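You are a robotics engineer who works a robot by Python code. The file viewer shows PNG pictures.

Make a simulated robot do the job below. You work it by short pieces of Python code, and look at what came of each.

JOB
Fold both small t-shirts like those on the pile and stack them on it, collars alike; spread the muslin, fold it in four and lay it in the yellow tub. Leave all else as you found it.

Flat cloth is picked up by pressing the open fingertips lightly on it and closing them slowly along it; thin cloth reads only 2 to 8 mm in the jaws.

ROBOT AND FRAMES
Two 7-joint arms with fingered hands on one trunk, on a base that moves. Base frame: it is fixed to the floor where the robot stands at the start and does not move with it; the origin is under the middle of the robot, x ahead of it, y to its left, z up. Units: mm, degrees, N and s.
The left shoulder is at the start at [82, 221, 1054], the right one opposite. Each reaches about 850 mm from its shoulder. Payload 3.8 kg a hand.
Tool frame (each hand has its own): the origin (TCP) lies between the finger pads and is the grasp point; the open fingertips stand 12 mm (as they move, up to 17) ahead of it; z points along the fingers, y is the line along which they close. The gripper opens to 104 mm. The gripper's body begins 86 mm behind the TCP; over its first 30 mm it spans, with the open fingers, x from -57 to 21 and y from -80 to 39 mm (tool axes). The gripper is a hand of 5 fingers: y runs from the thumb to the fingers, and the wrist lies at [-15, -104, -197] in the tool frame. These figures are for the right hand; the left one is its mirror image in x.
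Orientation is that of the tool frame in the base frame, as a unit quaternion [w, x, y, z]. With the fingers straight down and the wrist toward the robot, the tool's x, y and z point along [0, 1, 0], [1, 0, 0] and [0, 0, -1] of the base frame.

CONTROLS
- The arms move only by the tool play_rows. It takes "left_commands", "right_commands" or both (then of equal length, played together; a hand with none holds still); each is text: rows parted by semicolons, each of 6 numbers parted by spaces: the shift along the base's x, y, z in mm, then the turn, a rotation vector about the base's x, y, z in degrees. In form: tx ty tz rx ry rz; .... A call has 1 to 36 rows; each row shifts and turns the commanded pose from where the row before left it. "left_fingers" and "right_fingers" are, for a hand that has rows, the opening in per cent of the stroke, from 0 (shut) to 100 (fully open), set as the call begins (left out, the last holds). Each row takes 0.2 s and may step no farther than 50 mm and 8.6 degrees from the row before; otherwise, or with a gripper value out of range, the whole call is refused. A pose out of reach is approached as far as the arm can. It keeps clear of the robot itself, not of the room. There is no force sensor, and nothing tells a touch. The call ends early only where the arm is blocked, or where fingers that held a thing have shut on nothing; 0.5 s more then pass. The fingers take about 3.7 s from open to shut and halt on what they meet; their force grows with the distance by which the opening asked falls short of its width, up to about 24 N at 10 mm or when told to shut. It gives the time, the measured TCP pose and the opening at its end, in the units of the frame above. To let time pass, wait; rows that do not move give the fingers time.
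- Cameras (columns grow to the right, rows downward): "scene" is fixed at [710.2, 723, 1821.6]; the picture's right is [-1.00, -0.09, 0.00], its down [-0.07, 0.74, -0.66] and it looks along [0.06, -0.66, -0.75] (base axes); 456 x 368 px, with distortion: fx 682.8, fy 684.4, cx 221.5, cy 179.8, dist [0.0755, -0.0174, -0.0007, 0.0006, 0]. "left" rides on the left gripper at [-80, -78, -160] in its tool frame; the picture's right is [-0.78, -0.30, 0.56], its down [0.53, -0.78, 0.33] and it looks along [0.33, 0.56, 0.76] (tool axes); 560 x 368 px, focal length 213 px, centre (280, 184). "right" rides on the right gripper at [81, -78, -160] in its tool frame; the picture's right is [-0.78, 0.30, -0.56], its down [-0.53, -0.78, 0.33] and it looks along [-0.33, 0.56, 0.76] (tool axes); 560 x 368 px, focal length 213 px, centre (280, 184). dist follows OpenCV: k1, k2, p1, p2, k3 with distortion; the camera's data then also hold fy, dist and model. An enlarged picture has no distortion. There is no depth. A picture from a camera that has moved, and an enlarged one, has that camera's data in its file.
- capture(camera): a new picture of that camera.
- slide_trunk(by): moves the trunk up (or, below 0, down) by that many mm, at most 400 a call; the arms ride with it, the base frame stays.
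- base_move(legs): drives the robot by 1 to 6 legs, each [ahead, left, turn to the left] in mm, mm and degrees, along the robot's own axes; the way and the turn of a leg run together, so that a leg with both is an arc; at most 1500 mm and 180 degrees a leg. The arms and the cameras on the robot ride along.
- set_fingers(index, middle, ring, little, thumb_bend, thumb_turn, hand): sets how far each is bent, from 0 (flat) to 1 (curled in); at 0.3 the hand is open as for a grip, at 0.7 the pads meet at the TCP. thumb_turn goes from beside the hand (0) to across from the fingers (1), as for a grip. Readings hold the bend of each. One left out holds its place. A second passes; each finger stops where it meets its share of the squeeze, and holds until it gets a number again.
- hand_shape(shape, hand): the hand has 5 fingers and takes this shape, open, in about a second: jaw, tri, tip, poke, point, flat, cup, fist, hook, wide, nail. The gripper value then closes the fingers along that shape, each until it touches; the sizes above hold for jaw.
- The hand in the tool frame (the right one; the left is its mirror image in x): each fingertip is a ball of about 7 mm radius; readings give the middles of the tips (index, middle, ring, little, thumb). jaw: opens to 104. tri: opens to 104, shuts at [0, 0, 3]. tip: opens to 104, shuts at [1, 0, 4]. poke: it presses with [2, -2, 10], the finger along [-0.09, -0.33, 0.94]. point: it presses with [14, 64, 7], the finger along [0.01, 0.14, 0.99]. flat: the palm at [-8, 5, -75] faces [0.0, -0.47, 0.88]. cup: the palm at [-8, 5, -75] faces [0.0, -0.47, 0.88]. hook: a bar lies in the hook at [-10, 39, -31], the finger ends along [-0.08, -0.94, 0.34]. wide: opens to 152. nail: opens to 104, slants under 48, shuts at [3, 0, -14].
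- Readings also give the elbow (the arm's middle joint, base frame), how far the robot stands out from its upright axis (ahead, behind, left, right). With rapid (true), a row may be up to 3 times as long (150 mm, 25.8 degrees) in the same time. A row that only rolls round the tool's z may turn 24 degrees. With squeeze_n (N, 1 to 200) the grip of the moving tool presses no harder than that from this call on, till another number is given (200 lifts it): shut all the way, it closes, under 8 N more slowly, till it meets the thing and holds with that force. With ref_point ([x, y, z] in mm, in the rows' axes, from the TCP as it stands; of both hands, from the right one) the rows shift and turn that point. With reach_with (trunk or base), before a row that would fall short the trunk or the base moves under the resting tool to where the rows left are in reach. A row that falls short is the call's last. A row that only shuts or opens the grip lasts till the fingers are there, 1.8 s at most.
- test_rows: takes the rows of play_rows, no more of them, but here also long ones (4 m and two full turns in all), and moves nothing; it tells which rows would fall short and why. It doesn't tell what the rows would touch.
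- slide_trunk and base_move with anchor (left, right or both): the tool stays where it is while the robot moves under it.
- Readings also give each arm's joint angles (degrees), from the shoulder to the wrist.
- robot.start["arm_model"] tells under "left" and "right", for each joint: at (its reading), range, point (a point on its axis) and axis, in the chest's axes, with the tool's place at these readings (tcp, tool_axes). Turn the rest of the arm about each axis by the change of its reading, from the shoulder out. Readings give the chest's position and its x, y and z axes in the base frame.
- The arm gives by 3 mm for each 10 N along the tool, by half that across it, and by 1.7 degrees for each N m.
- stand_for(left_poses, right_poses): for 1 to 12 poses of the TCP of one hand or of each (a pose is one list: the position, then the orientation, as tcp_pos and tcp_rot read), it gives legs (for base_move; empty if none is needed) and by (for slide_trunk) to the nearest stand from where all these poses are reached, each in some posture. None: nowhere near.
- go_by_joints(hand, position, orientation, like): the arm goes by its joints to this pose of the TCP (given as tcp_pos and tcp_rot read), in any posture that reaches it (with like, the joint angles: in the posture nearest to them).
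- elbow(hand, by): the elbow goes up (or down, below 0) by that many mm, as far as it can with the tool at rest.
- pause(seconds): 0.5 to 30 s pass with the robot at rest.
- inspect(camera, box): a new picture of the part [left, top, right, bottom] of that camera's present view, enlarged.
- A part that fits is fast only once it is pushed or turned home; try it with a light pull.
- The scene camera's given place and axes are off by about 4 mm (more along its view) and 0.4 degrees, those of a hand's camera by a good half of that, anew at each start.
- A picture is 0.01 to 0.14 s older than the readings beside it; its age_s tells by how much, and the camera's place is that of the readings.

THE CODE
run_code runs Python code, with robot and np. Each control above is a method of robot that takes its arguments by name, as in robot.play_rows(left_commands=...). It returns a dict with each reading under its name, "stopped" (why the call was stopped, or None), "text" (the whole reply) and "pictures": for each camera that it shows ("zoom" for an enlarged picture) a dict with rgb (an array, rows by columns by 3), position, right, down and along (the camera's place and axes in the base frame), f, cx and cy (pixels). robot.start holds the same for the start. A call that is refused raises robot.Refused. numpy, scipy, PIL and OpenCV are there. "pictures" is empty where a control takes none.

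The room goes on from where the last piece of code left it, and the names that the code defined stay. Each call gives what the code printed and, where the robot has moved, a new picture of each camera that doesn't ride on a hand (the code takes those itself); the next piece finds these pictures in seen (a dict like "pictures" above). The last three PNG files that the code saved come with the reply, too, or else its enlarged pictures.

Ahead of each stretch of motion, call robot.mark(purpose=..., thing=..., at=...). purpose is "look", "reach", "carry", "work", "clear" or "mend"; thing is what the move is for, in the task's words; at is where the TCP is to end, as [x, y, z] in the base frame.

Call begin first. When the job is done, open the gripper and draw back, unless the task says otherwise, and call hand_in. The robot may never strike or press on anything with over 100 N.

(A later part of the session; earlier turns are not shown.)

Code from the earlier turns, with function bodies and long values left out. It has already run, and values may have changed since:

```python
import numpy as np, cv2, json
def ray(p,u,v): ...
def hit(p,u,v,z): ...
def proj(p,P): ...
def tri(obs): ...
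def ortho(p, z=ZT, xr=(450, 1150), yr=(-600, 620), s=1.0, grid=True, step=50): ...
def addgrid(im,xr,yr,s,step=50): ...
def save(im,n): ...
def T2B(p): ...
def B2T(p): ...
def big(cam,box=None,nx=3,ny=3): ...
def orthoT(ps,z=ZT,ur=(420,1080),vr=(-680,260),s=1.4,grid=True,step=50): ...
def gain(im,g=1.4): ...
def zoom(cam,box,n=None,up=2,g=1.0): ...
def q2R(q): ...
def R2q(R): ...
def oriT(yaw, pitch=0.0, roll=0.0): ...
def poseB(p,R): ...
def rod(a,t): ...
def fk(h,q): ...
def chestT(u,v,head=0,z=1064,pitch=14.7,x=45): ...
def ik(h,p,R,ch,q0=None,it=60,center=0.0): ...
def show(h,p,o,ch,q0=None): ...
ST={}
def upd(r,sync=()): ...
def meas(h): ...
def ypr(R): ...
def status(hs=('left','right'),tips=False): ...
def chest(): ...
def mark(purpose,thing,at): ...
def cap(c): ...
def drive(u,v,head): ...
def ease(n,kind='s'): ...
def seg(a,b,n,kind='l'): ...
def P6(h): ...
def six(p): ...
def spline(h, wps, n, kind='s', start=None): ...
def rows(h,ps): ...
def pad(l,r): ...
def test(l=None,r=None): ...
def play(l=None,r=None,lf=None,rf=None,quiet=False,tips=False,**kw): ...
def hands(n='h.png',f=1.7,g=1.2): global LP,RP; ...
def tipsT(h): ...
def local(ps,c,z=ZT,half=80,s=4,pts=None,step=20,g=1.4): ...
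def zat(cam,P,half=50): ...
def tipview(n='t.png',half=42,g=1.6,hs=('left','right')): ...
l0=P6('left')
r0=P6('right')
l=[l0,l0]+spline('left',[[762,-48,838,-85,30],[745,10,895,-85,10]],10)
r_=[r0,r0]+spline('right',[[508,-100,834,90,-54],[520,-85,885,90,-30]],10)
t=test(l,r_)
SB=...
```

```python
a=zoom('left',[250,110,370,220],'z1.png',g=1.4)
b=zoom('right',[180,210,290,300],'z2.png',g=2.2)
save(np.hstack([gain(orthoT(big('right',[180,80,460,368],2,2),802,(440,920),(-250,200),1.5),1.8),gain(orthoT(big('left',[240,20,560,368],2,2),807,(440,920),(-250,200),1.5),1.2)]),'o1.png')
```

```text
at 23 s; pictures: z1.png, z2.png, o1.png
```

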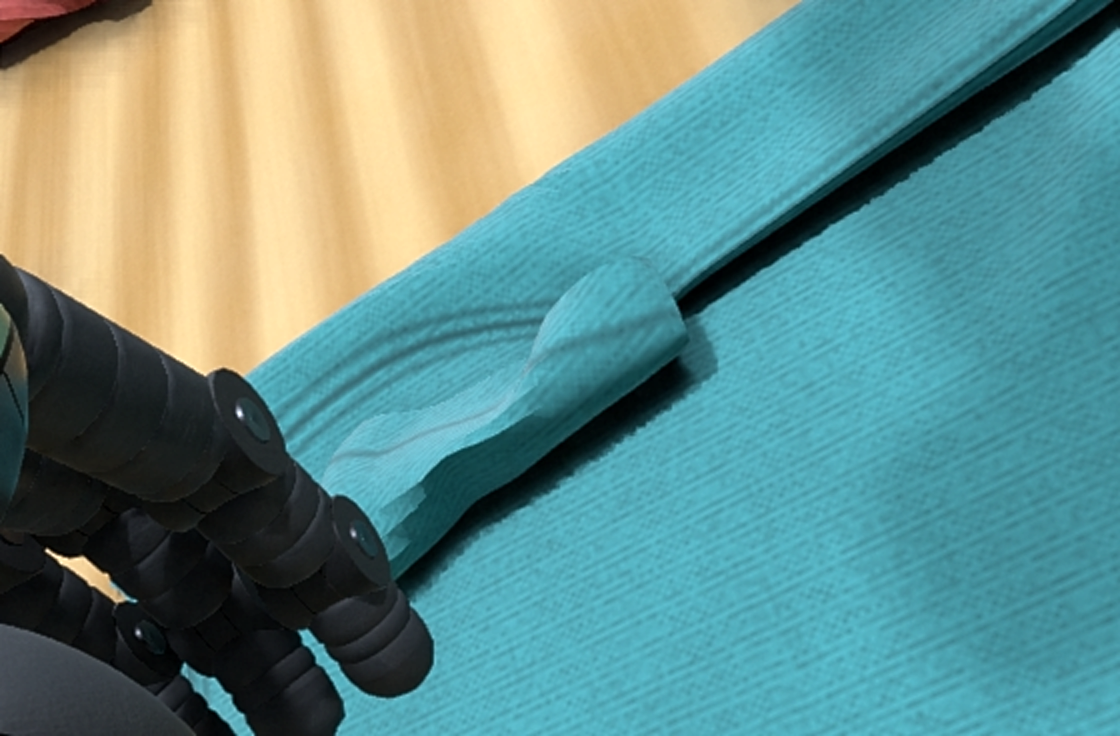

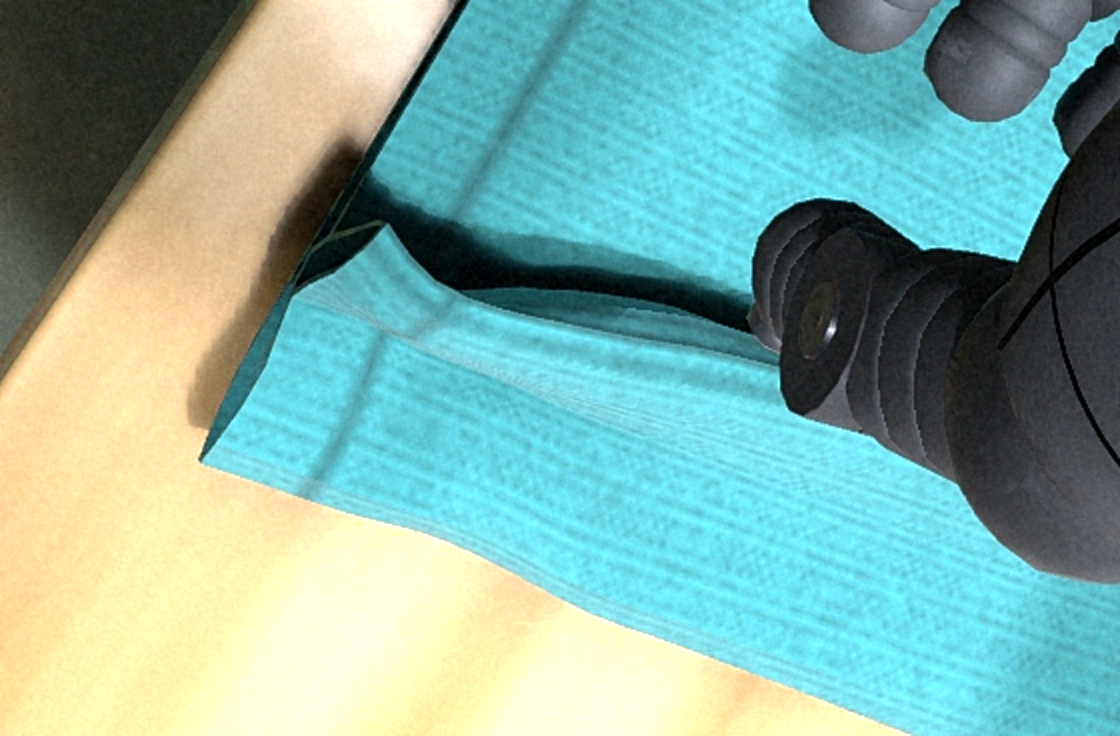

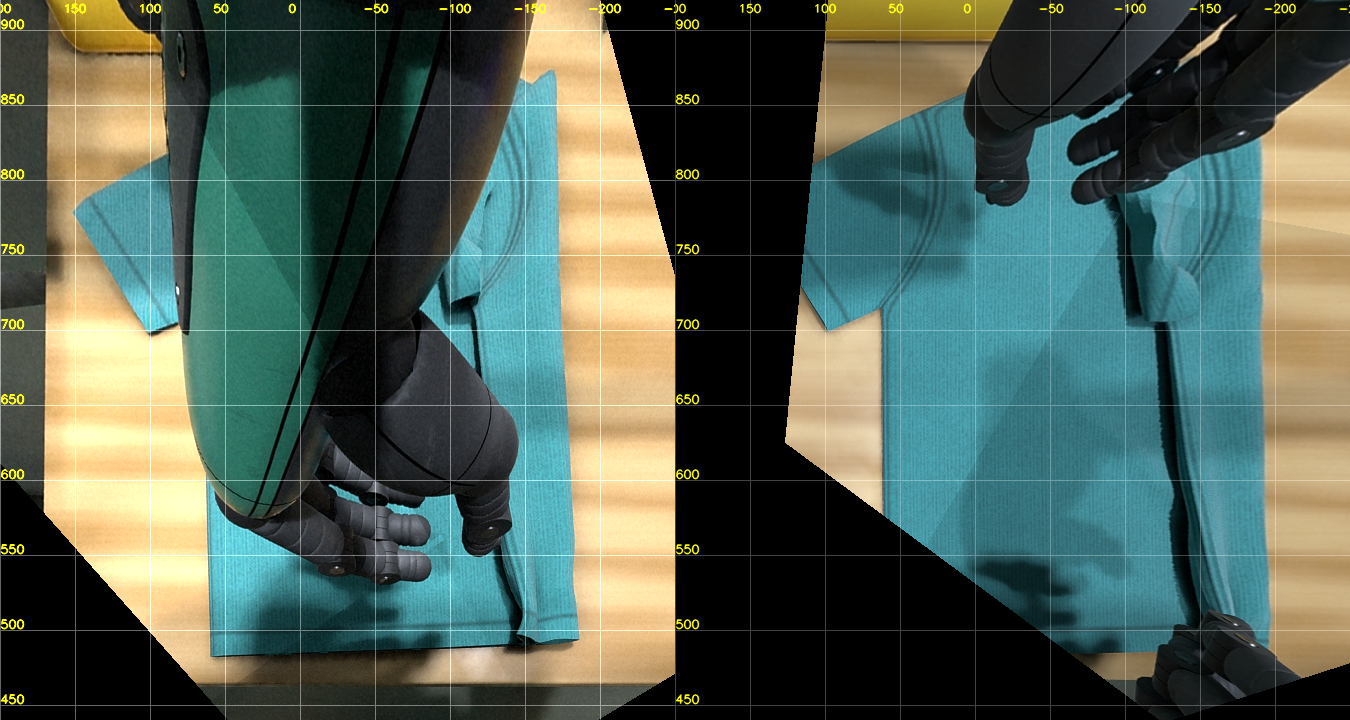

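```python
l=spline('left',[[752,-95,868,-88,-2],[752,-130,840,-90,-8],[752,-130,828,-90,-8]],9)
l+=seg(l[-1],[752,-20,828,-90,-8,0],8)
l+=spline('left',[[735,20,865,-90,-5]],3,start=l[-1])
t=test(l,None)
if t['text'].startswith('every'):
    mark('work','teal t-shirt, smooth the sleeve',[752,-20,828])
    play(l,None)
    a=zoom('left',[230,100,400,260],'z1.png',g=1.4)
    SB=big('scene',[140,200,430,368],2,2)
    save(gain(orthoT(SB,812,(440,920),(-330,100),2.2),1.4),'o1.png')
```

```text
left 20 max step 23.3 mm 3.6 deg
every row is in reach
left fingertips at the last pose, as now bent (base frame): [[700.0, 203.0, 860.0], [716.0, 208.0, 860.0], [732.0, 211.0, 864.0], [747.0, 212.0, 877.0], [697.0, 234.0, 864.0]]
t 27.2 stopped None base [178. -85.] -0.1 chest [ 222.  -84. 1064.] [-143.0, 313.0]
  left [734.5  18.4 865.8] [-90.   -5.    0.1] dev [-0.5 -1.6  0.8] w 17.9 q [111.  43. -96.  88. 119. -67. -51.] elb [ 494.  314. 1077.]
at 27 s; pictures: scene, z1.png, o1.png
```

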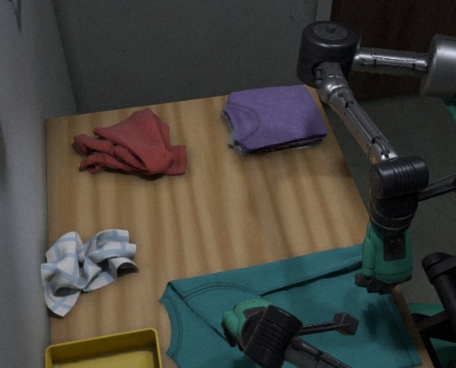

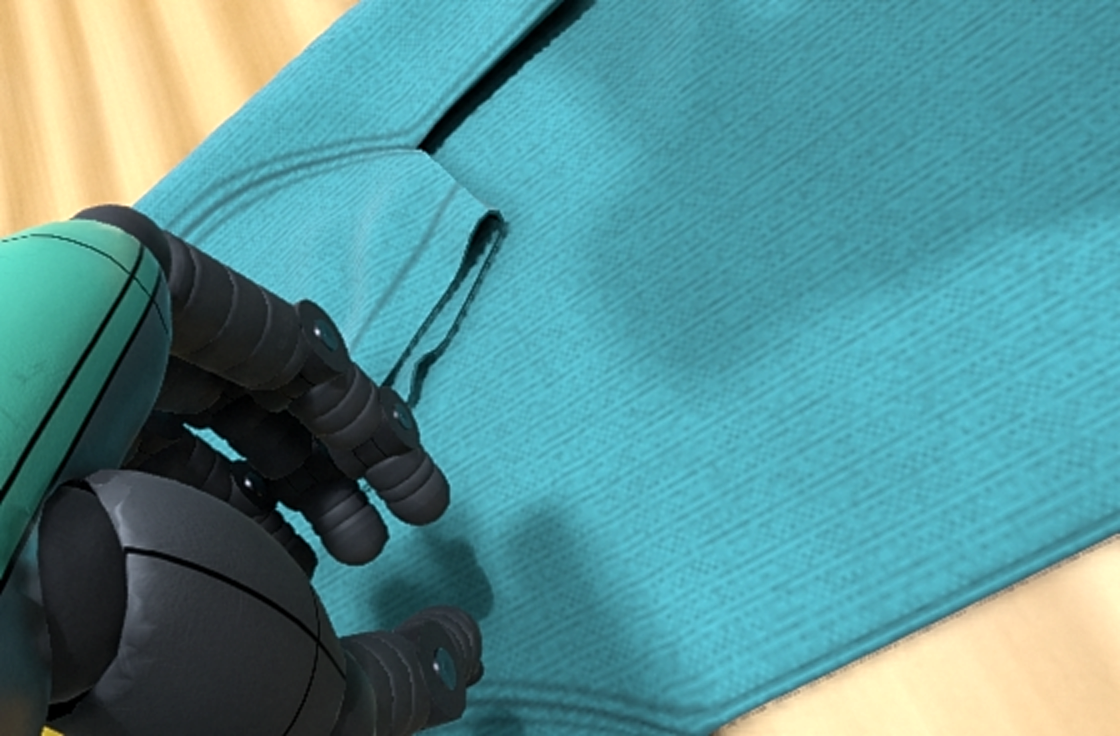

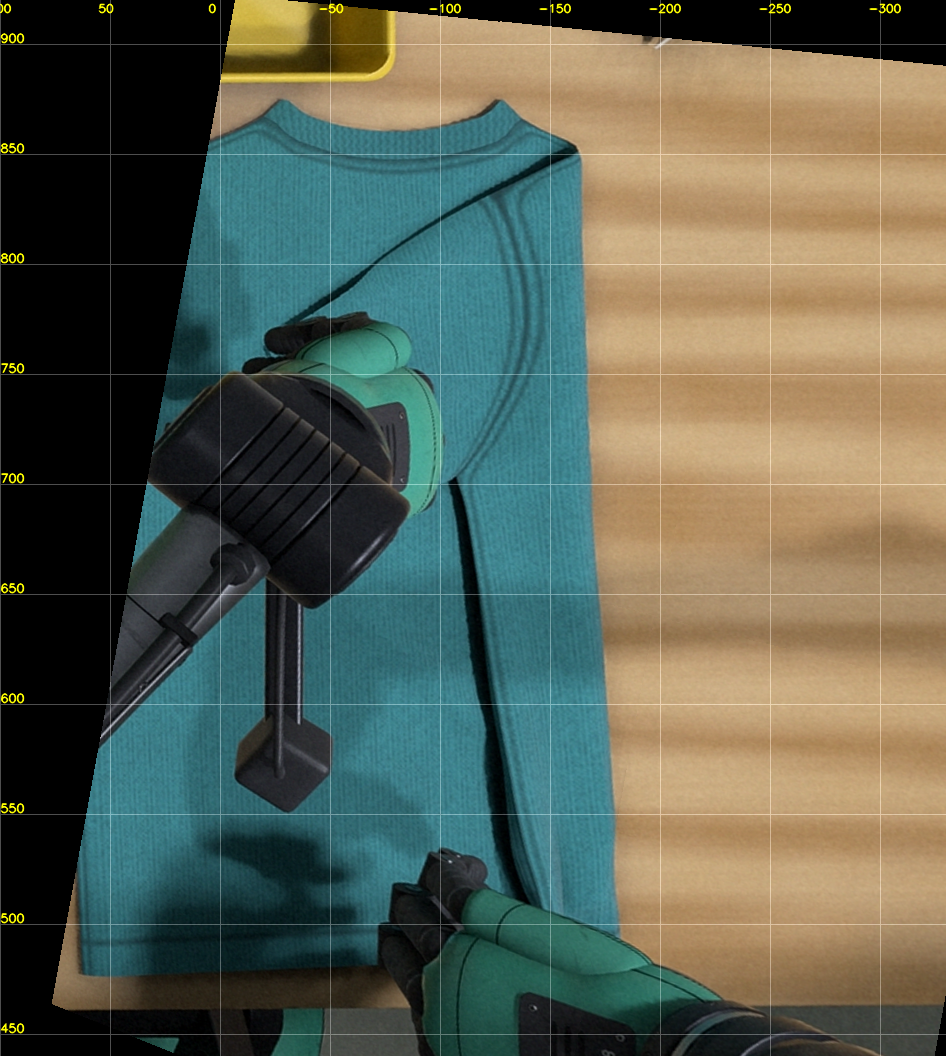

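```python
r_=spline('right',[[505,-150,858,90,-14],[500,-184,834,90,-8],[500,-184,820,90,-8]],9)
r_+=seg(r_[-1],[500,-125,820,90,-8,0],5)
r_+=spline('right',[[530,-110,860,90,-5]],3,start=r_[-1])
t=test(None,r_)
if t['text'].startswith('every'):
    mark('work','teal t-shirt, smooth the hem corner',[500,-125,820])
    play(None,r_)
    l=spline('left',[[640,85,885,-90,0],[530,60,870,-90,0],[503,36,840,-90,0.5]],16)
    r_=spline('right',[[640,-115,885,88,0],[745,-50,885,85,0],[760,110,840,85,1]],16)
    t=test(l,r_)
    if t['text'].startswith('every'):
        mark('reach','teal t-shirt, left sleeve and hem corner',[760,110,817])
        play(l,r_,lf=28,rf=28,tips=True); hands()
        a=zat('left',[505,40,806],70); b=zat('right',[755,110,806],70)
        save(np.hstack([local([LP,a],(520,40),808,pts=tipsT('left')[[0,1,2,4]]),local([RP,b],(755,105),806,pts=tipsT('right')[[0,1,2,4]])]),'o1.png')
```

```text
right 17 max step 21.3 mm 3.5 deg
every row is in reach
right fingertips at the last pose, as now bent (base frame): [[530.0, 51.0, 855.0], [546.0, 56.0, 855.0], [562.0, 61.0, 859.0], [575.0, 68.0, 871.0], [544.0, 23.0, 859.0]]
t 30.9 stopped None base [178. -85.] -0.1 chest [ 222.  -83. 1064.] [-143.0, 313.0]
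  right [ 530.2 -109.3  860.4] [90.2 -5.4  0.2] dev [0.2 0.7 0.4] w 17.4 q [ 93.  50. -76. 132.  93. -68. -10.] elb [ 467. -511. 1019.]
left 16 max step 23.1 mm 0.9 deg
right 16 max step 36.0 mm 1.3 deg
every row is in reach
left fingertips at the last pose, as now bent (base frame): [[472.0, 155.0, 837.0], [489.0, 159.0, 837.0], [504.0, 163.0, 841.0], [519.0, 165.0, 854.0], [470.0, 186.0, 838.0]]
right fingertips at the last pose, as now bent (base frame): [[692.0, 327.0, 837.0], [709.0, 330.0, 837.0], [726.0, 334.0, 841.0], [739.0, 339.0, 853.0], [704.0, 297.0, 838.0]]
t 35.3 stopped None base [178. -85.] -0.1 chest [ 223.  -83. 1064.] [-143.0, 313.0]
  left [502.3  35.8 840.2] [-89.7   0.3  -0. ] dev [-0.7 -0.2  0.2] w 29.4 q [107.  80. -96. 143. 107. -55. -34.] elb [ 341.  420. 1054.]
    tips [[-4.8, 21.8, 3.6], [10.5, 22.3, 4.0], [27.1, 21.6, 0.0], [41.8, 24.1, -13.4], [0.1, -22.5, 3.5]] [0.59, 0.59, 0.59, 0.59, 0.59, 1.0]
  right [759.9 110.5 840.2] [85.3  0.6  0.1] dev [-0.1  0.5  0.2] w 28.8 q [100.  -6. -84.  47. 104. -60. -38.] elb [ 546. -243. 1032.]
    tips [[6.2, 21.1, 4.2], [-10.7, 21.0, 3.6], [-27.9, 21.8, -0.1], [-42.1, 24.3, -11.9], [-0.6, -22.1, 2.5]] [0.59, 0.59, 0.59, 0.59, 0.59, 1.0]
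at 35 s; pictures: scene, h.png, o1.png
```

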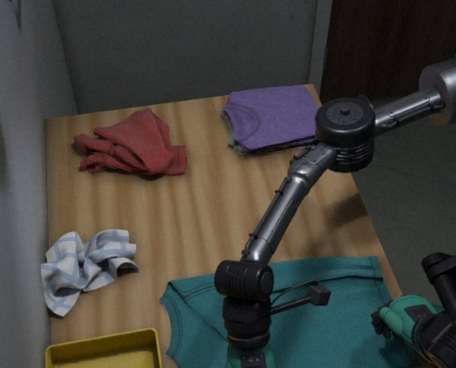

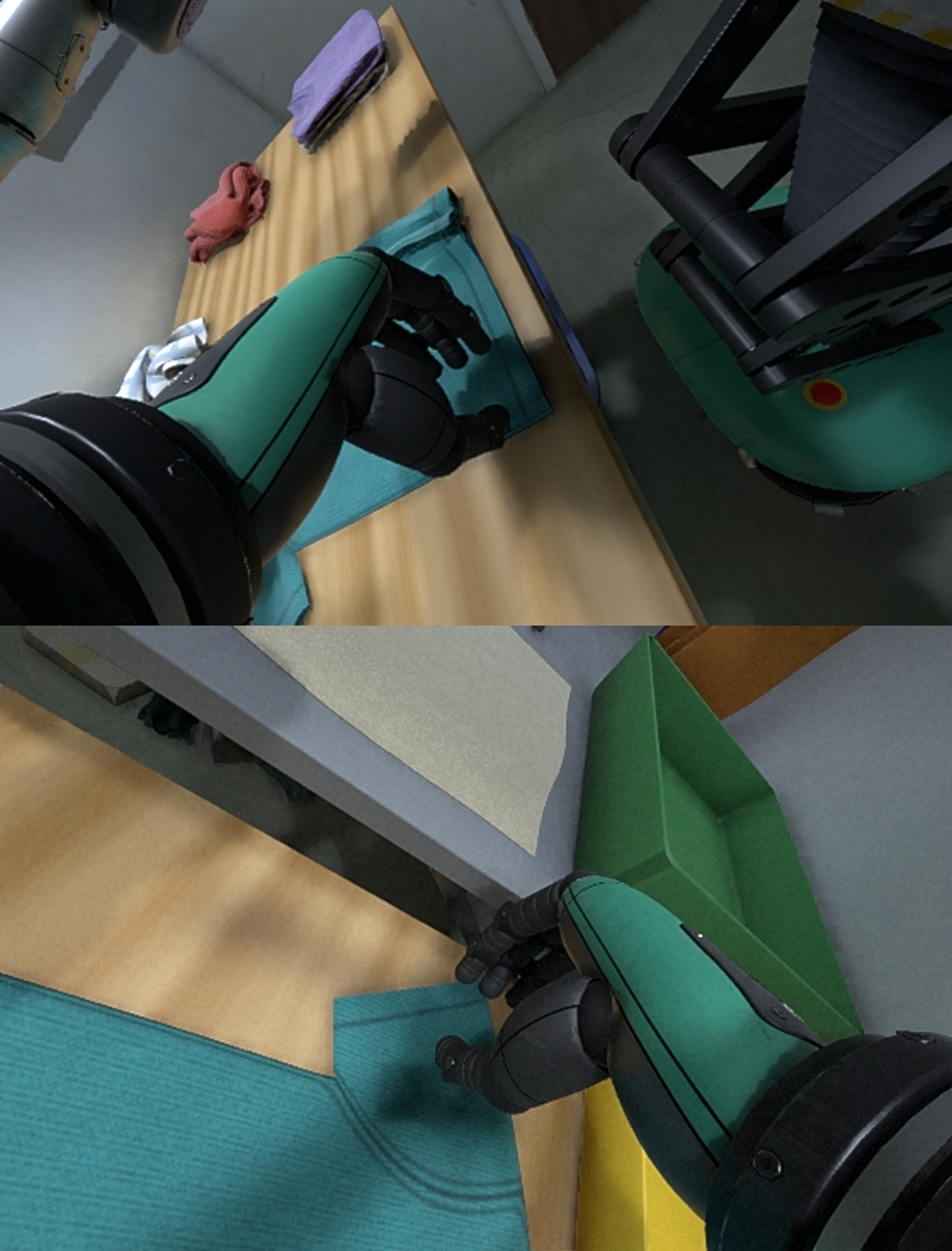

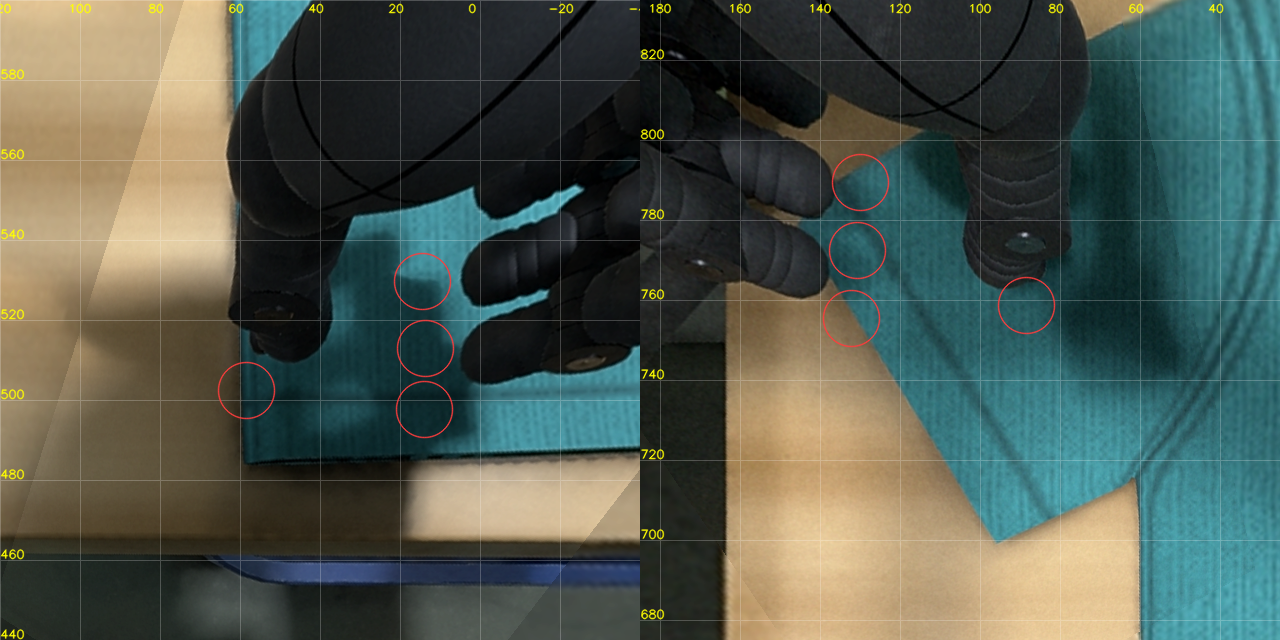

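```python
def touch(tg,n=4,need=1.0,step=2.5,maxn=4):
    tg={h:six(p) for h,p in tg.items()}
    play(*[seg(P6(h),tg[h],n,'s') if h in tg else None for h in('left','right')],quiet=True)
    for k in range(maxn+1):
        dv={h:meas(h)[0][2]-tg[h][2] for h in tg}
        print('touch',{h:(round(tg[h][2],1),round(dv[h],1)) for h in tg},ST['stopped'])
        todo=[h for h in tg if dv[h]<need]
        if not todo or k==maxn or ST['stopped']: break
        for h in todo: tg[h][2]-=step
        play(*[[tg[h]] if h in todo else None for h in('left','right')],quiet=True)
    return {h:np.r_[tg[h][:2],meas(h)[0][2],tg[h][3:]] for h in tg}
def pinch(c,shift,press=2.0,n=6,**kw):
    ps={}
    for h in c:
        a=c[h].copy(); a[2]-=press; b=a.copy(); b[:2]+=shift[h]; ps[h]=seg(a,b,n)+[b]*2
    play(ps.get('left'),ps.get('right'),lf=0,rf=0,tips=True,**kw)
c=touch(dict(left=[503,33,815,-90,0.5],right=[762,108,813,85,1]))
print(c); tipview()
```

```text
touch {'left': (np.float64(815.0), np.float64(1.2)), 'right': (np.float64(813.0), np.float64(0.2))} None
touch {'left': (np.float64(815.0), np.float64(1.1)), 'right': (np.float64(810.5), np.float64(0.2))} None
touch {'left': (np.float64(815.0), np.float64(1.4)), 'right': (np.float64(808.0), np.float64(1.1))} None
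{'left': array([ 5.030e+02,  3.300e+01,  8.164e+02, -9.000e+01,  5.000e-01,
        0.000e+00]), 'right': array([762. , 108. , 809.1,  85. ,   1. ,   0. ])}
at 38 s; pictures: scene, t.png
```

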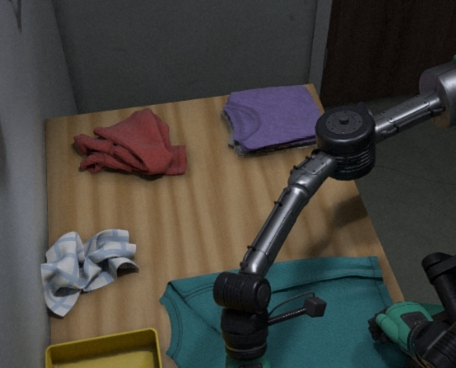

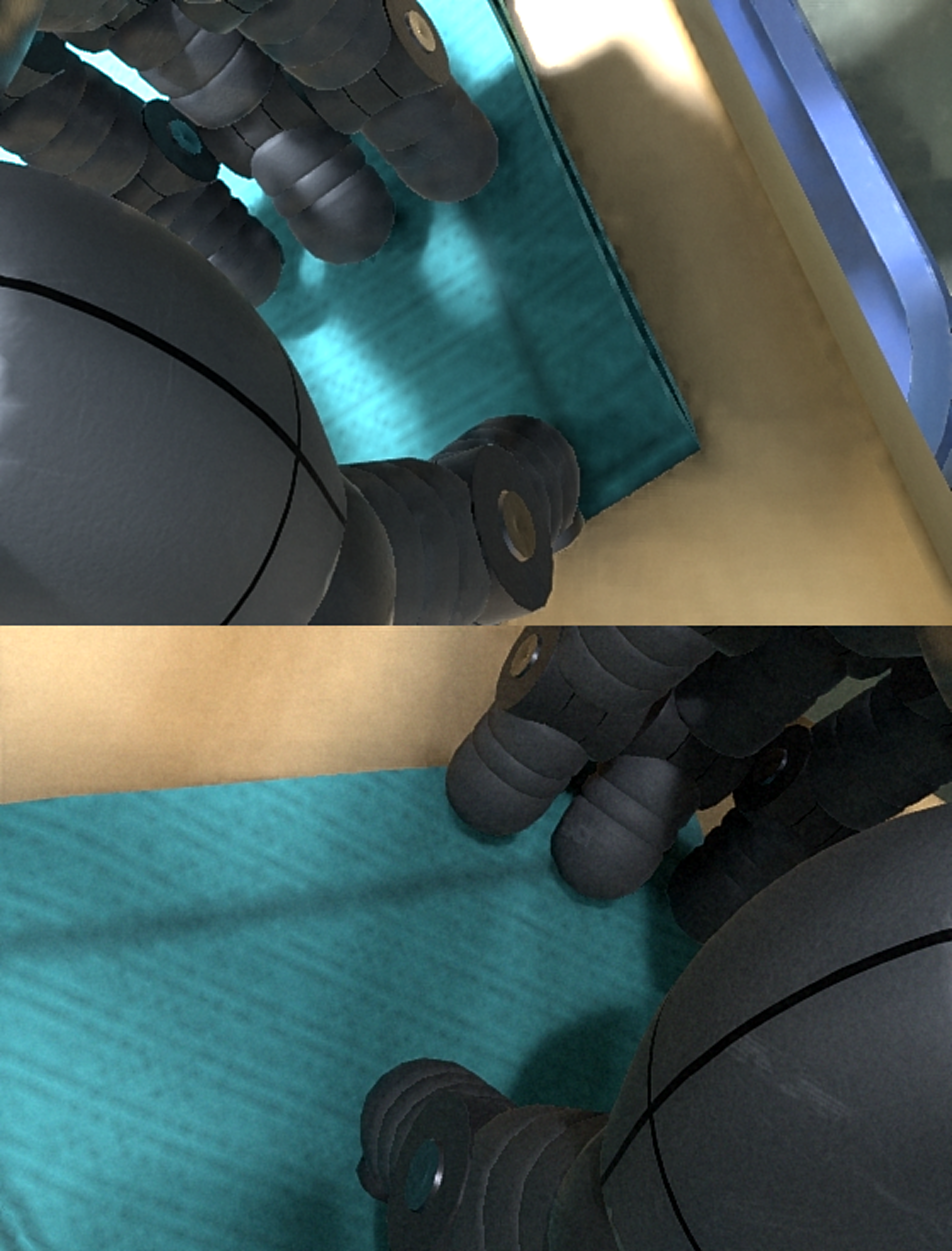

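```python
mark('work','teal t-shirt, left side fold',[762,-82,825])
pinch(c,dict(left=[0,-12.5],right=[-1,-12.5]),press=2.2); tipview()
r_=spline('right',[[761,80,848,85,3],[761,42,874,85,8],[761,2,879,85,12],[761,-45,862,85,16],[761,-82,826,85,18]],14)
l=spline('left',[[503,14,831,-90,-5],[503,-8,838,-90,-14],[503,-40,830,-90,-22]],14)
t=test(l,r_)
```

```text
t 39.7 stopped None base [178. -85.] -0.1 chest [ 222.  -83. 1064.] [-143.0, 313.0]
  left [503.2  20.2 815.6] [-89.8   0.4   0.1] dev [ 0.2 -0.3  1.4] w 0.0 q [ 108.   76. -102.  142.  101.  -50.  -31.] elb [ 362.  413. 1053.]
    tips [[-6.8, 2.2, 3.2], [11.9, -0.6, 2.9], [27.8, -1.4, -0.5], [43.2, 1.5, -11.4], [0.7, -8.6, 4.1]] [0.7, 0.72, 0.72, 0.72, 0.7, 1.0]
  right [760.5  96.6 808.6] [85.3  0.6  0.2] dev [-0.5  1.1  1.7] w 0.0 q [ 96.  -4. -84.  50. 102. -58. -39.] elb [ 547. -256. 1014.]
    tips [[6.3, 0.8, 4.2], [-13.1, 1.5, 3.8], [-28.0, 0.0, 1.5], [-42.7, 0.5, -10.9], [-0.7, -0.9, 2.2]] [0.7, 0.71, 0.72, 0.72, 0.7, 1.0]
left 14 max step 6.9 mm 2.0 deg
right 14 max step 20.9 mm 2.3 deg
every row is in reach
left fingertips at the last pose, as now bent (base frame): [[488.0, 96.0, 826.0], [506.0, 103.0, 828.0], [521.0, 106.0, 831.0], [538.0, 103.0, 841.0], [492.0, 107.0, 830.0]]
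right fingertips at the last pose, as now bent (base frame): [[747.0, 129.0, 824.0], [766.0, 135.0, 824.0], [782.0, 135.0, 826.0], [797.0, 135.0, 838.0], [756.0, 131.0, 826.0]]
at 40 s; pictures: scene, t.png
```

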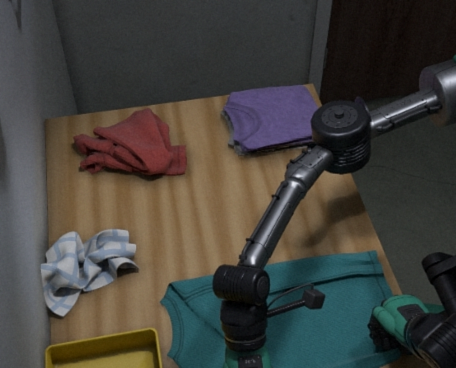

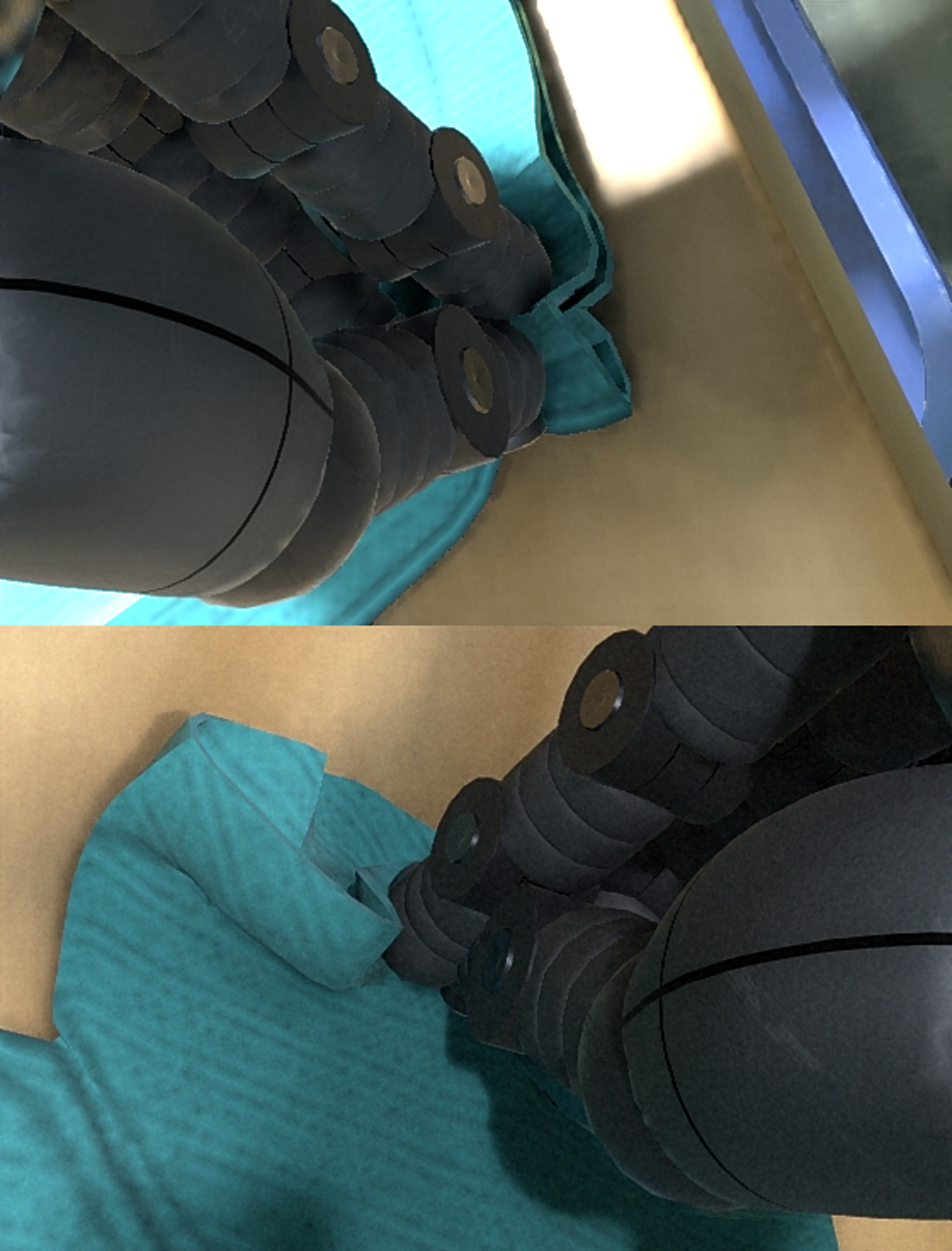

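```python
play(l[:3],r_[:3],tips=True); tipview(half=55)
```

```text
t 41.0 stopped None base [178. -85.] -0.1 chest [ 222.  -84. 1065.] [-143.0, 313.0]
  left [503.1  16.3 828.2] [-89.9  -3.3   0.2] dev [ 0.1 -0.2  0.8] w 0.0 q [ 110.   72. -101.  142.  100.  -54.  -25.] elb [ 378.  406. 1061.]
    tips [[-7.2, 3.0, 4.3], [11.9, -0.6, 2.9], [27.8, -1.4, -0.5], [43.2, 1.5, -11.4], [0.3, -8.6, 2.8]] [0.7, 0.72, 0.72, 0.72, 0.7, 1.0]
  right [761.   83.1 844.3] [85.3  2.1  0. ] dev [-0.   0.5  0.3] w 0.0 q [ 99.   0. -83.  55. 104. -60. -37.] elb [ 551. -279. 1029.]
    tips [[7.0, 0.1, 3.5], [-13.7, 2.9, 3.5], [-28.0, 0.0, 1.5], [-42.7, 0.5, -10.9], [-2.3, 1.3, 1.2]] [0.71, 0.71, 0.72, 0.72, 0.7, 1.0]
at 41 s; pictures: scene, t.png
```

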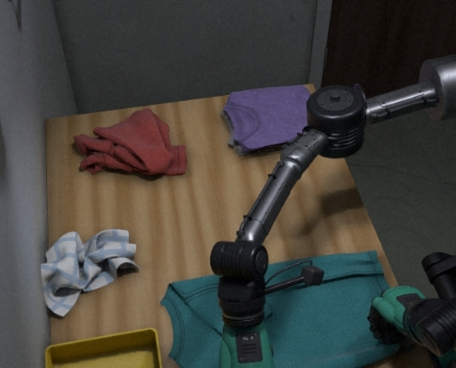

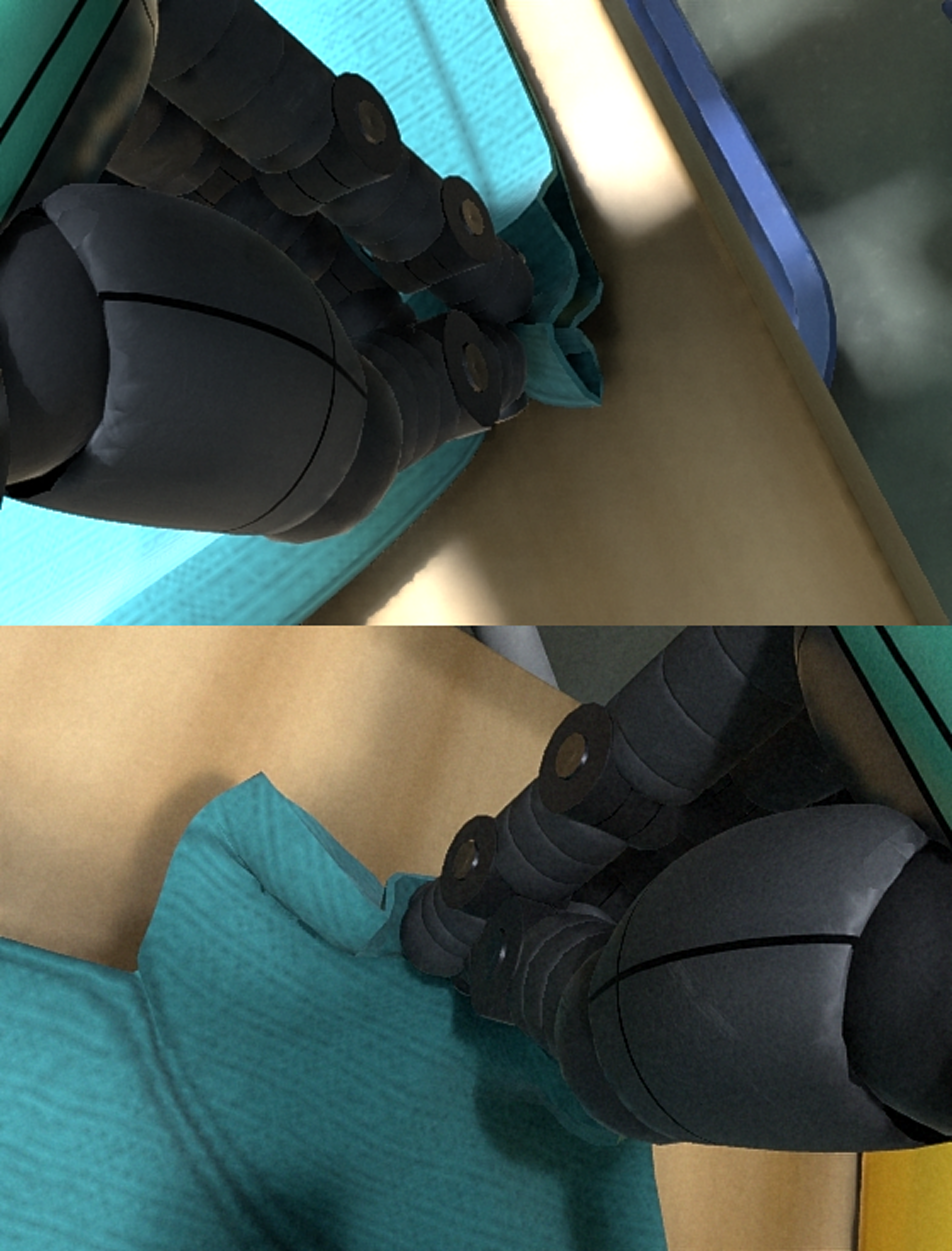

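```python
play(l[3:],r_[3:],tips=True); hands()
SB=big('scene',[140,200,430,368],2,2)
save(gain(orthoT(SB,812,(440,920),(-330,100),2.2),1.4),'o1.png')
```

```text
t 43.9 stopped None base [178. -85.] -0.1 chest [ 222.  -83. 1065.] [-143.0, 313.0]
  left [503.4 -40.2 830.5] [-90.  -21.9   0.1] dev [ 0.4 -0.2  0.5] w 0.0 q [ 115.   42. -100.  134.   93.  -67.    2.] elb [ 496.  309. 1094.]
    tips [[-7.2, 3.0, 4.3], [11.9, -0.6, 2.9], [27.8, -1.4, -0.5], [43.2, 1.5, -11.4], [-0.1, -8.6, 2.8]] [0.7, 0.72, 0.72, 0.72, 0.71, 1.0]
  right [760.8 -81.4 825.9] [85.4 17.6 -0.1] dev [-0.2  0.6 -0.1] w 0.0 q [ 84.  34. -72.  81. 114. -55. -54.] elb [ 505. -446.  974.]
    tips [[7.0, 0.1, 3.5], [-14.4, 2.7, 6.1], [-28.0, 0.0, 1.5], [-42.7, 0.5, -10.9], [-2.0, 1.5, 0.8]] [0.71, 0.7, 0.72, 0.72, 0.7, 1.0]
at 44 s; pictures: scene, h.png, o1.png
```

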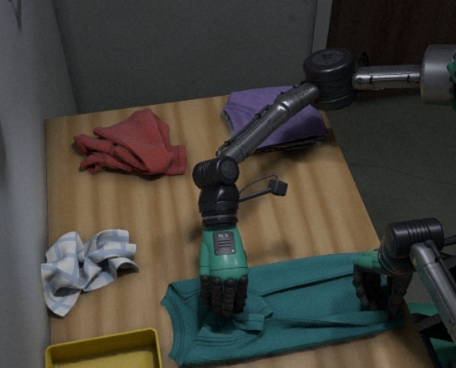

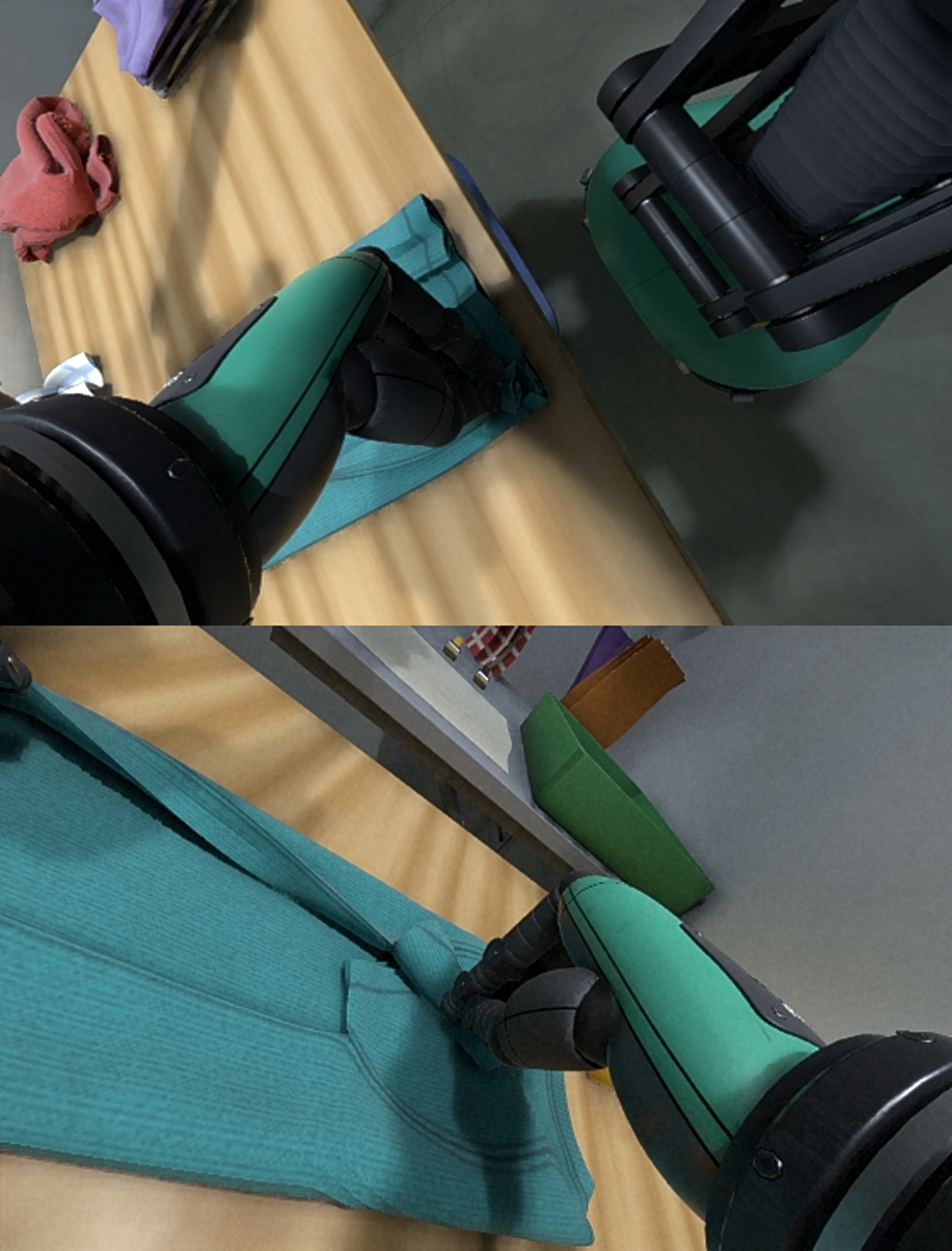

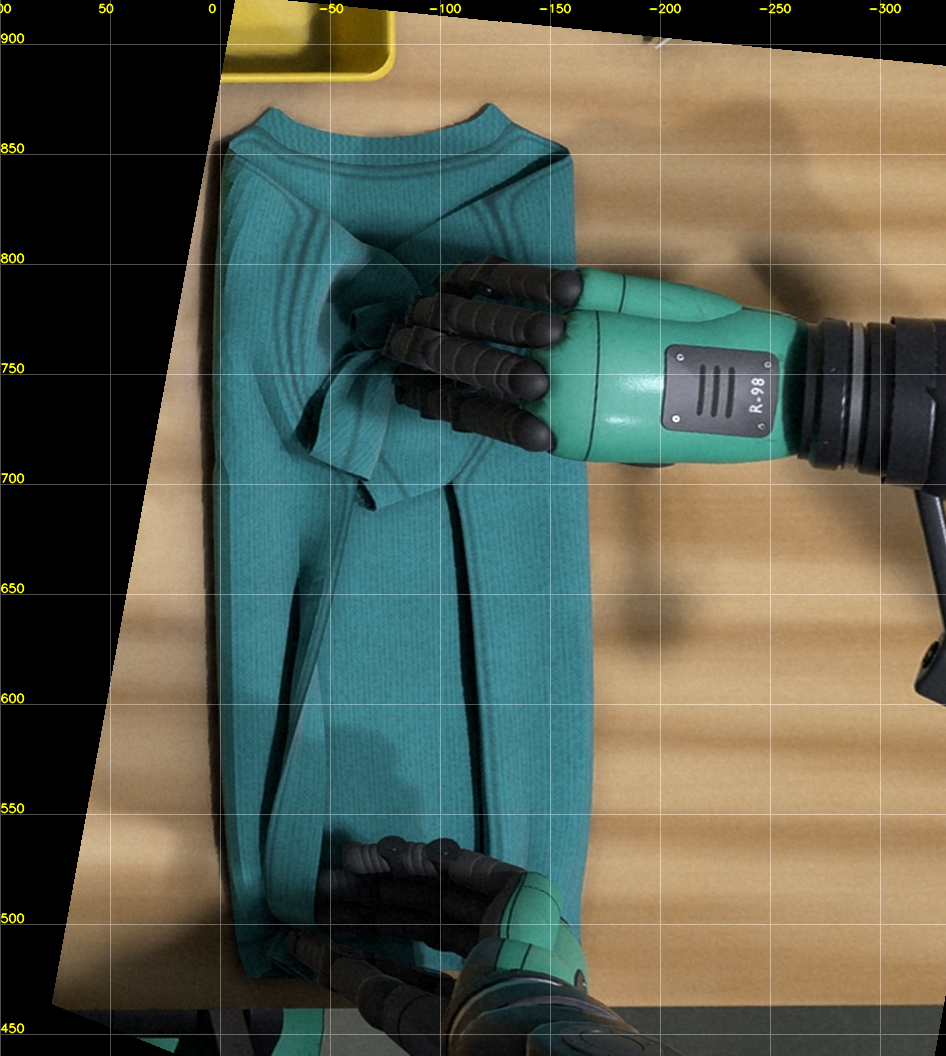

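```python
l=spline('left',[[503,-35,827,-90,4]],5); l+=seg(l[-1],[503,-100,826,-90,6,0],6); l+=spline('left',[[520,-80,875,-80,0]],5,start=l[-1])
r_=spline('right',[[758,-78,823,87,-2]],5); r_+=seg(r_[-1],[756,-170,822,88,-7,0],7); r_+=spline('right',[[765,-200,880,80,0]],4,start=r_[-1])
t=test(l,r_)
if t['text'].startswith('every'):
    mark('work','teal t-shirt, smooth the left flap',[756,-170,822])
    play(l,r_,lf=18,rf=18); hands()
    SB=big('scene',[140,200,430,368],2,2)
    save(gain(orthoT(SB,812,(440,920),(-330,100),2.2),1.4),'o1.png')
```

```text
left 16 max step 13.8 mm 6.4 deg
right 16 max step 19.6 mm 5.0 deg
every row is in reach
left fingertips at the last pose, as now bent (base frame): [[517.0, 58.0, 871.0], [533.0, 70.0, 872.0], [547.0, 77.0, 876.0], [562.0, 81.0, 888.0], [519.0, 71.0, 872.0]]
right fingertips at the last pose, as now bent (base frame): [[783.0, 16.0, 878.0], [804.0, 21.0, 876.0], [818.0, 20.0, 880.0], [833.0, 22.0, 893.0], [792.0, 19.0, 880.0]]
t 47.7 stopped None base [178. -85.] -0.1 chest [ 222.  -84. 1065.] [-143.0, 313.0]
  left [520.  -80.4 875.1] [-80.    0.1  -0.1] dev [-0.  -0.4  0.1] w 19.6 q [113.  52. -95. 138.  91. -51.   7.] elb [ 461.  350. 1084.]
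  right [ 764.9 -199.3  880.9] [80.4 -0.1  0.2] dev [-0.1  0.7  0.9] w 17.9 q [ 98.  44. -76.  83. 109. -71. -44.] elb [ 490. -485. 1035.]
at 48 s; pictures: scene, h.png, o1.png
```

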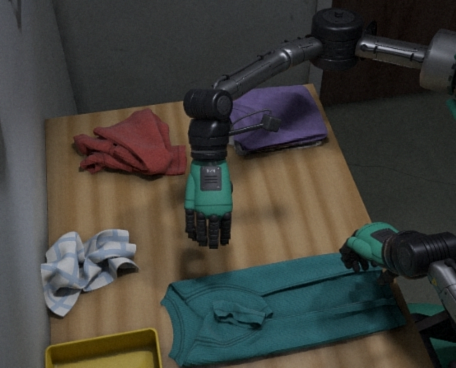

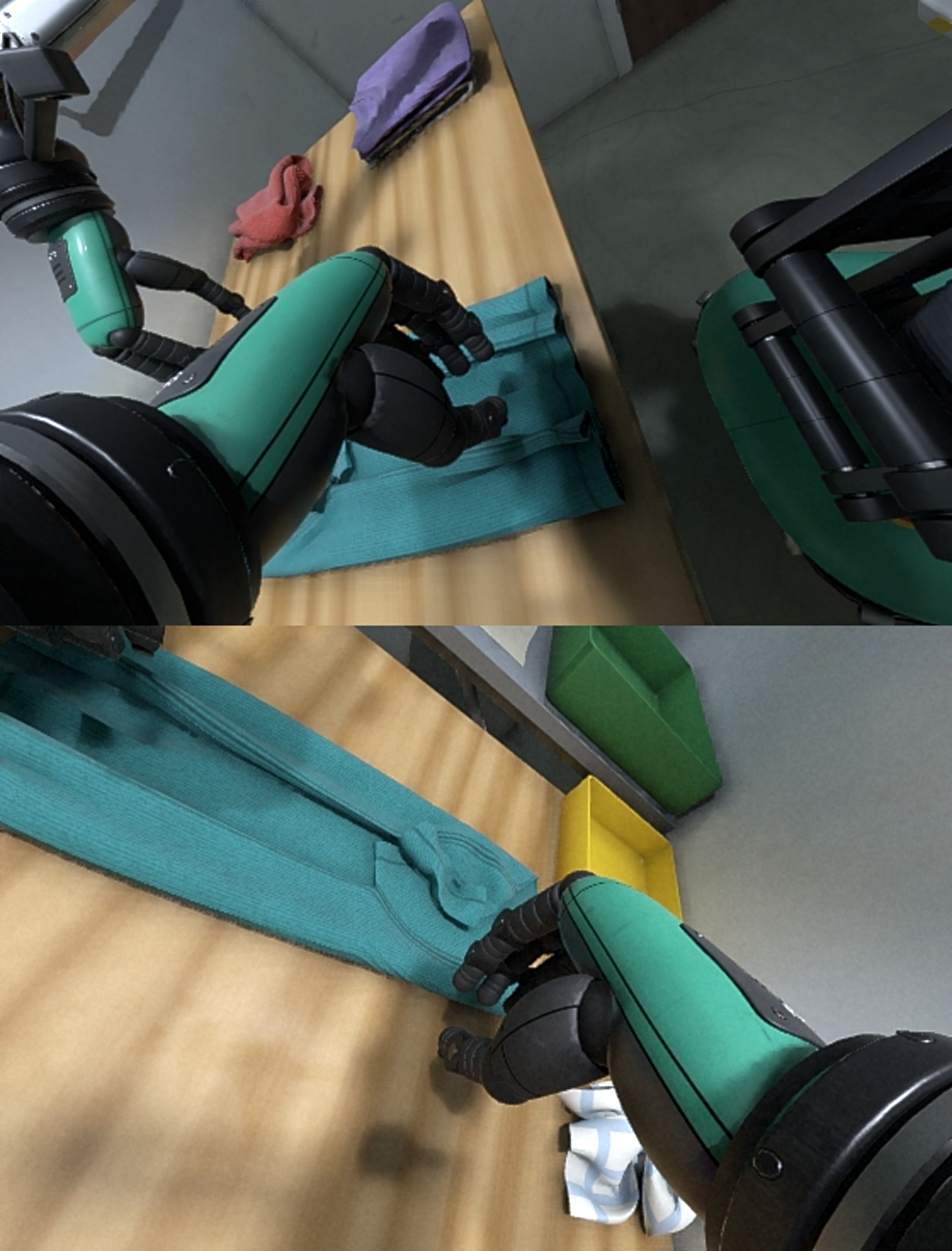

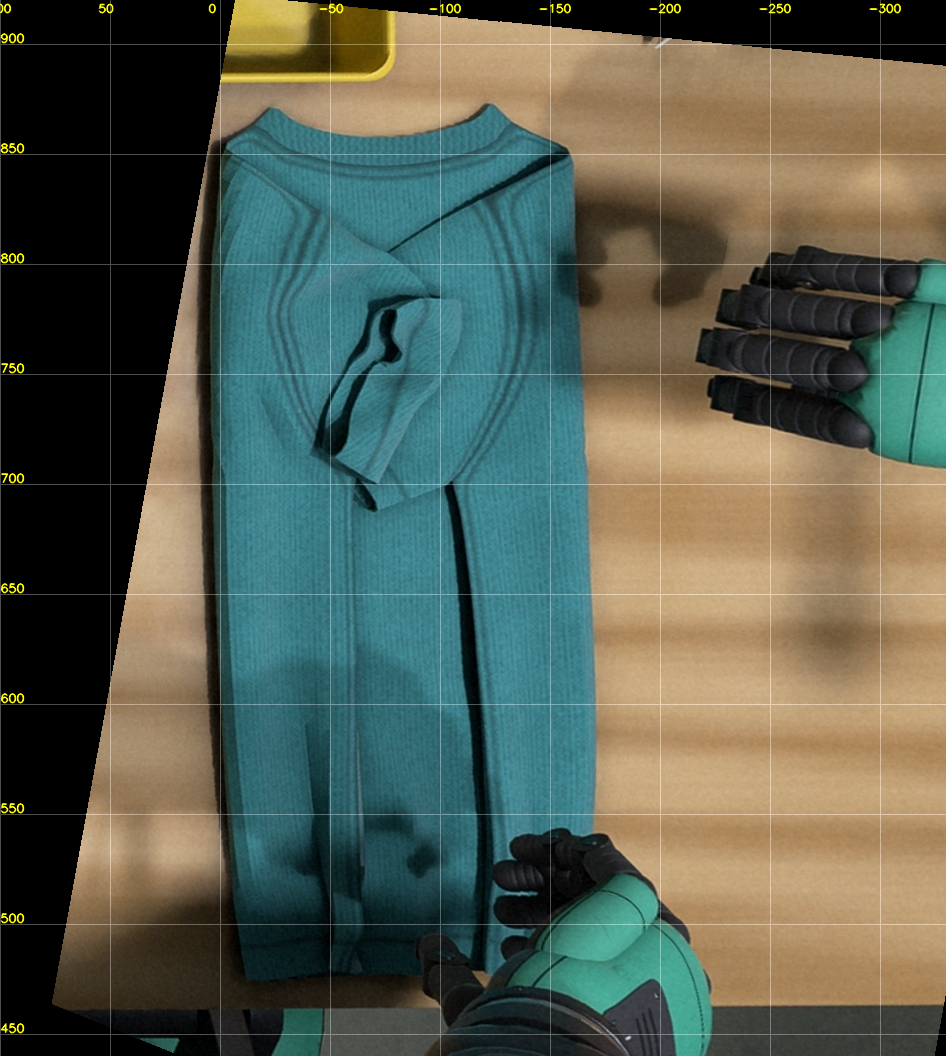

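```python
r_=spline('right',[[756,-85,858,74,-5],[750,-48,835,70,-8],[750,-48,819.5,70,-8]],9)
r_+=seg(r_[-1],[718,-150,819.5,70,-8,0],7); r_+=spline('right',[[745,-175,870,55,0]],4,start=r_[-1])
t=test(None,r_)
if t['text'].startswith('every'):
    mark('work','teal t-shirt, smooth the left cuff',[718,-150,820])
    play(None,r_)
    mark('reach','teal t-shirt shoulders',[745,-175,870])
    upd(robot.slide_trunk(by=130,anchor='both'),('left','right')); status(); print(ST['chest axes'])
    SB=big('scene',[140,200,430,368],2,2)
    save(gain(orthoT(SB,812,(440,920),(-330,100),2.2),1.4),'o1.png')
```

```text
right 20 max step 25.4 mm 5.0 deg
every row is in reach
right fingertips at the last pose, as now bent (base frame): [[764.0, 53.0, 867.0], [780.0, 48.0, 867.0], [795.0, 42.0, 871.0], [811.0, 39.0, 883.0], [758.0, 18.0, 868.0]]
t 52.0 stopped None base [178. -85.] -0.1 chest [ 222.  -84. 1064.] [-143.0, 313.0]
  right [ 745.6 -174.1  870.9] [55.3 -0.1 -0. ] dev [0.6 0.9 0.9] w 17.9 q [102.  49. -84. 101.  91. -57.  -4.] elb [ 473. -507. 1048.]
t 54.6 stopped None base [178. -85.] -0.1 chest [ 176.  -83. 1200.] [-273.0, 183.0]
  left [520.  -80.4 874.1] [-80.   -0.1   0.2] dev [0. 0. 0.] w 19.6 q [  93.   46. -111.  124.   74.  -35.    2.] elb [ 438.  327. 1179.]
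  right [ 745.5 -174.3  870. ] [55.4 -0.4  0.2] dev [0. 0. 0.] w 17.9 q [ 82.  40. -93.  83.  91. -42. -16.] elb [ 450. -470. 1142.]
[[0.9585, 0.27, -0.091], [-0.2711, 0.9625, 0.0], [0.0876, 0.0247, 0.9959]]
at 55 s; pictures: scene, o1.png
```

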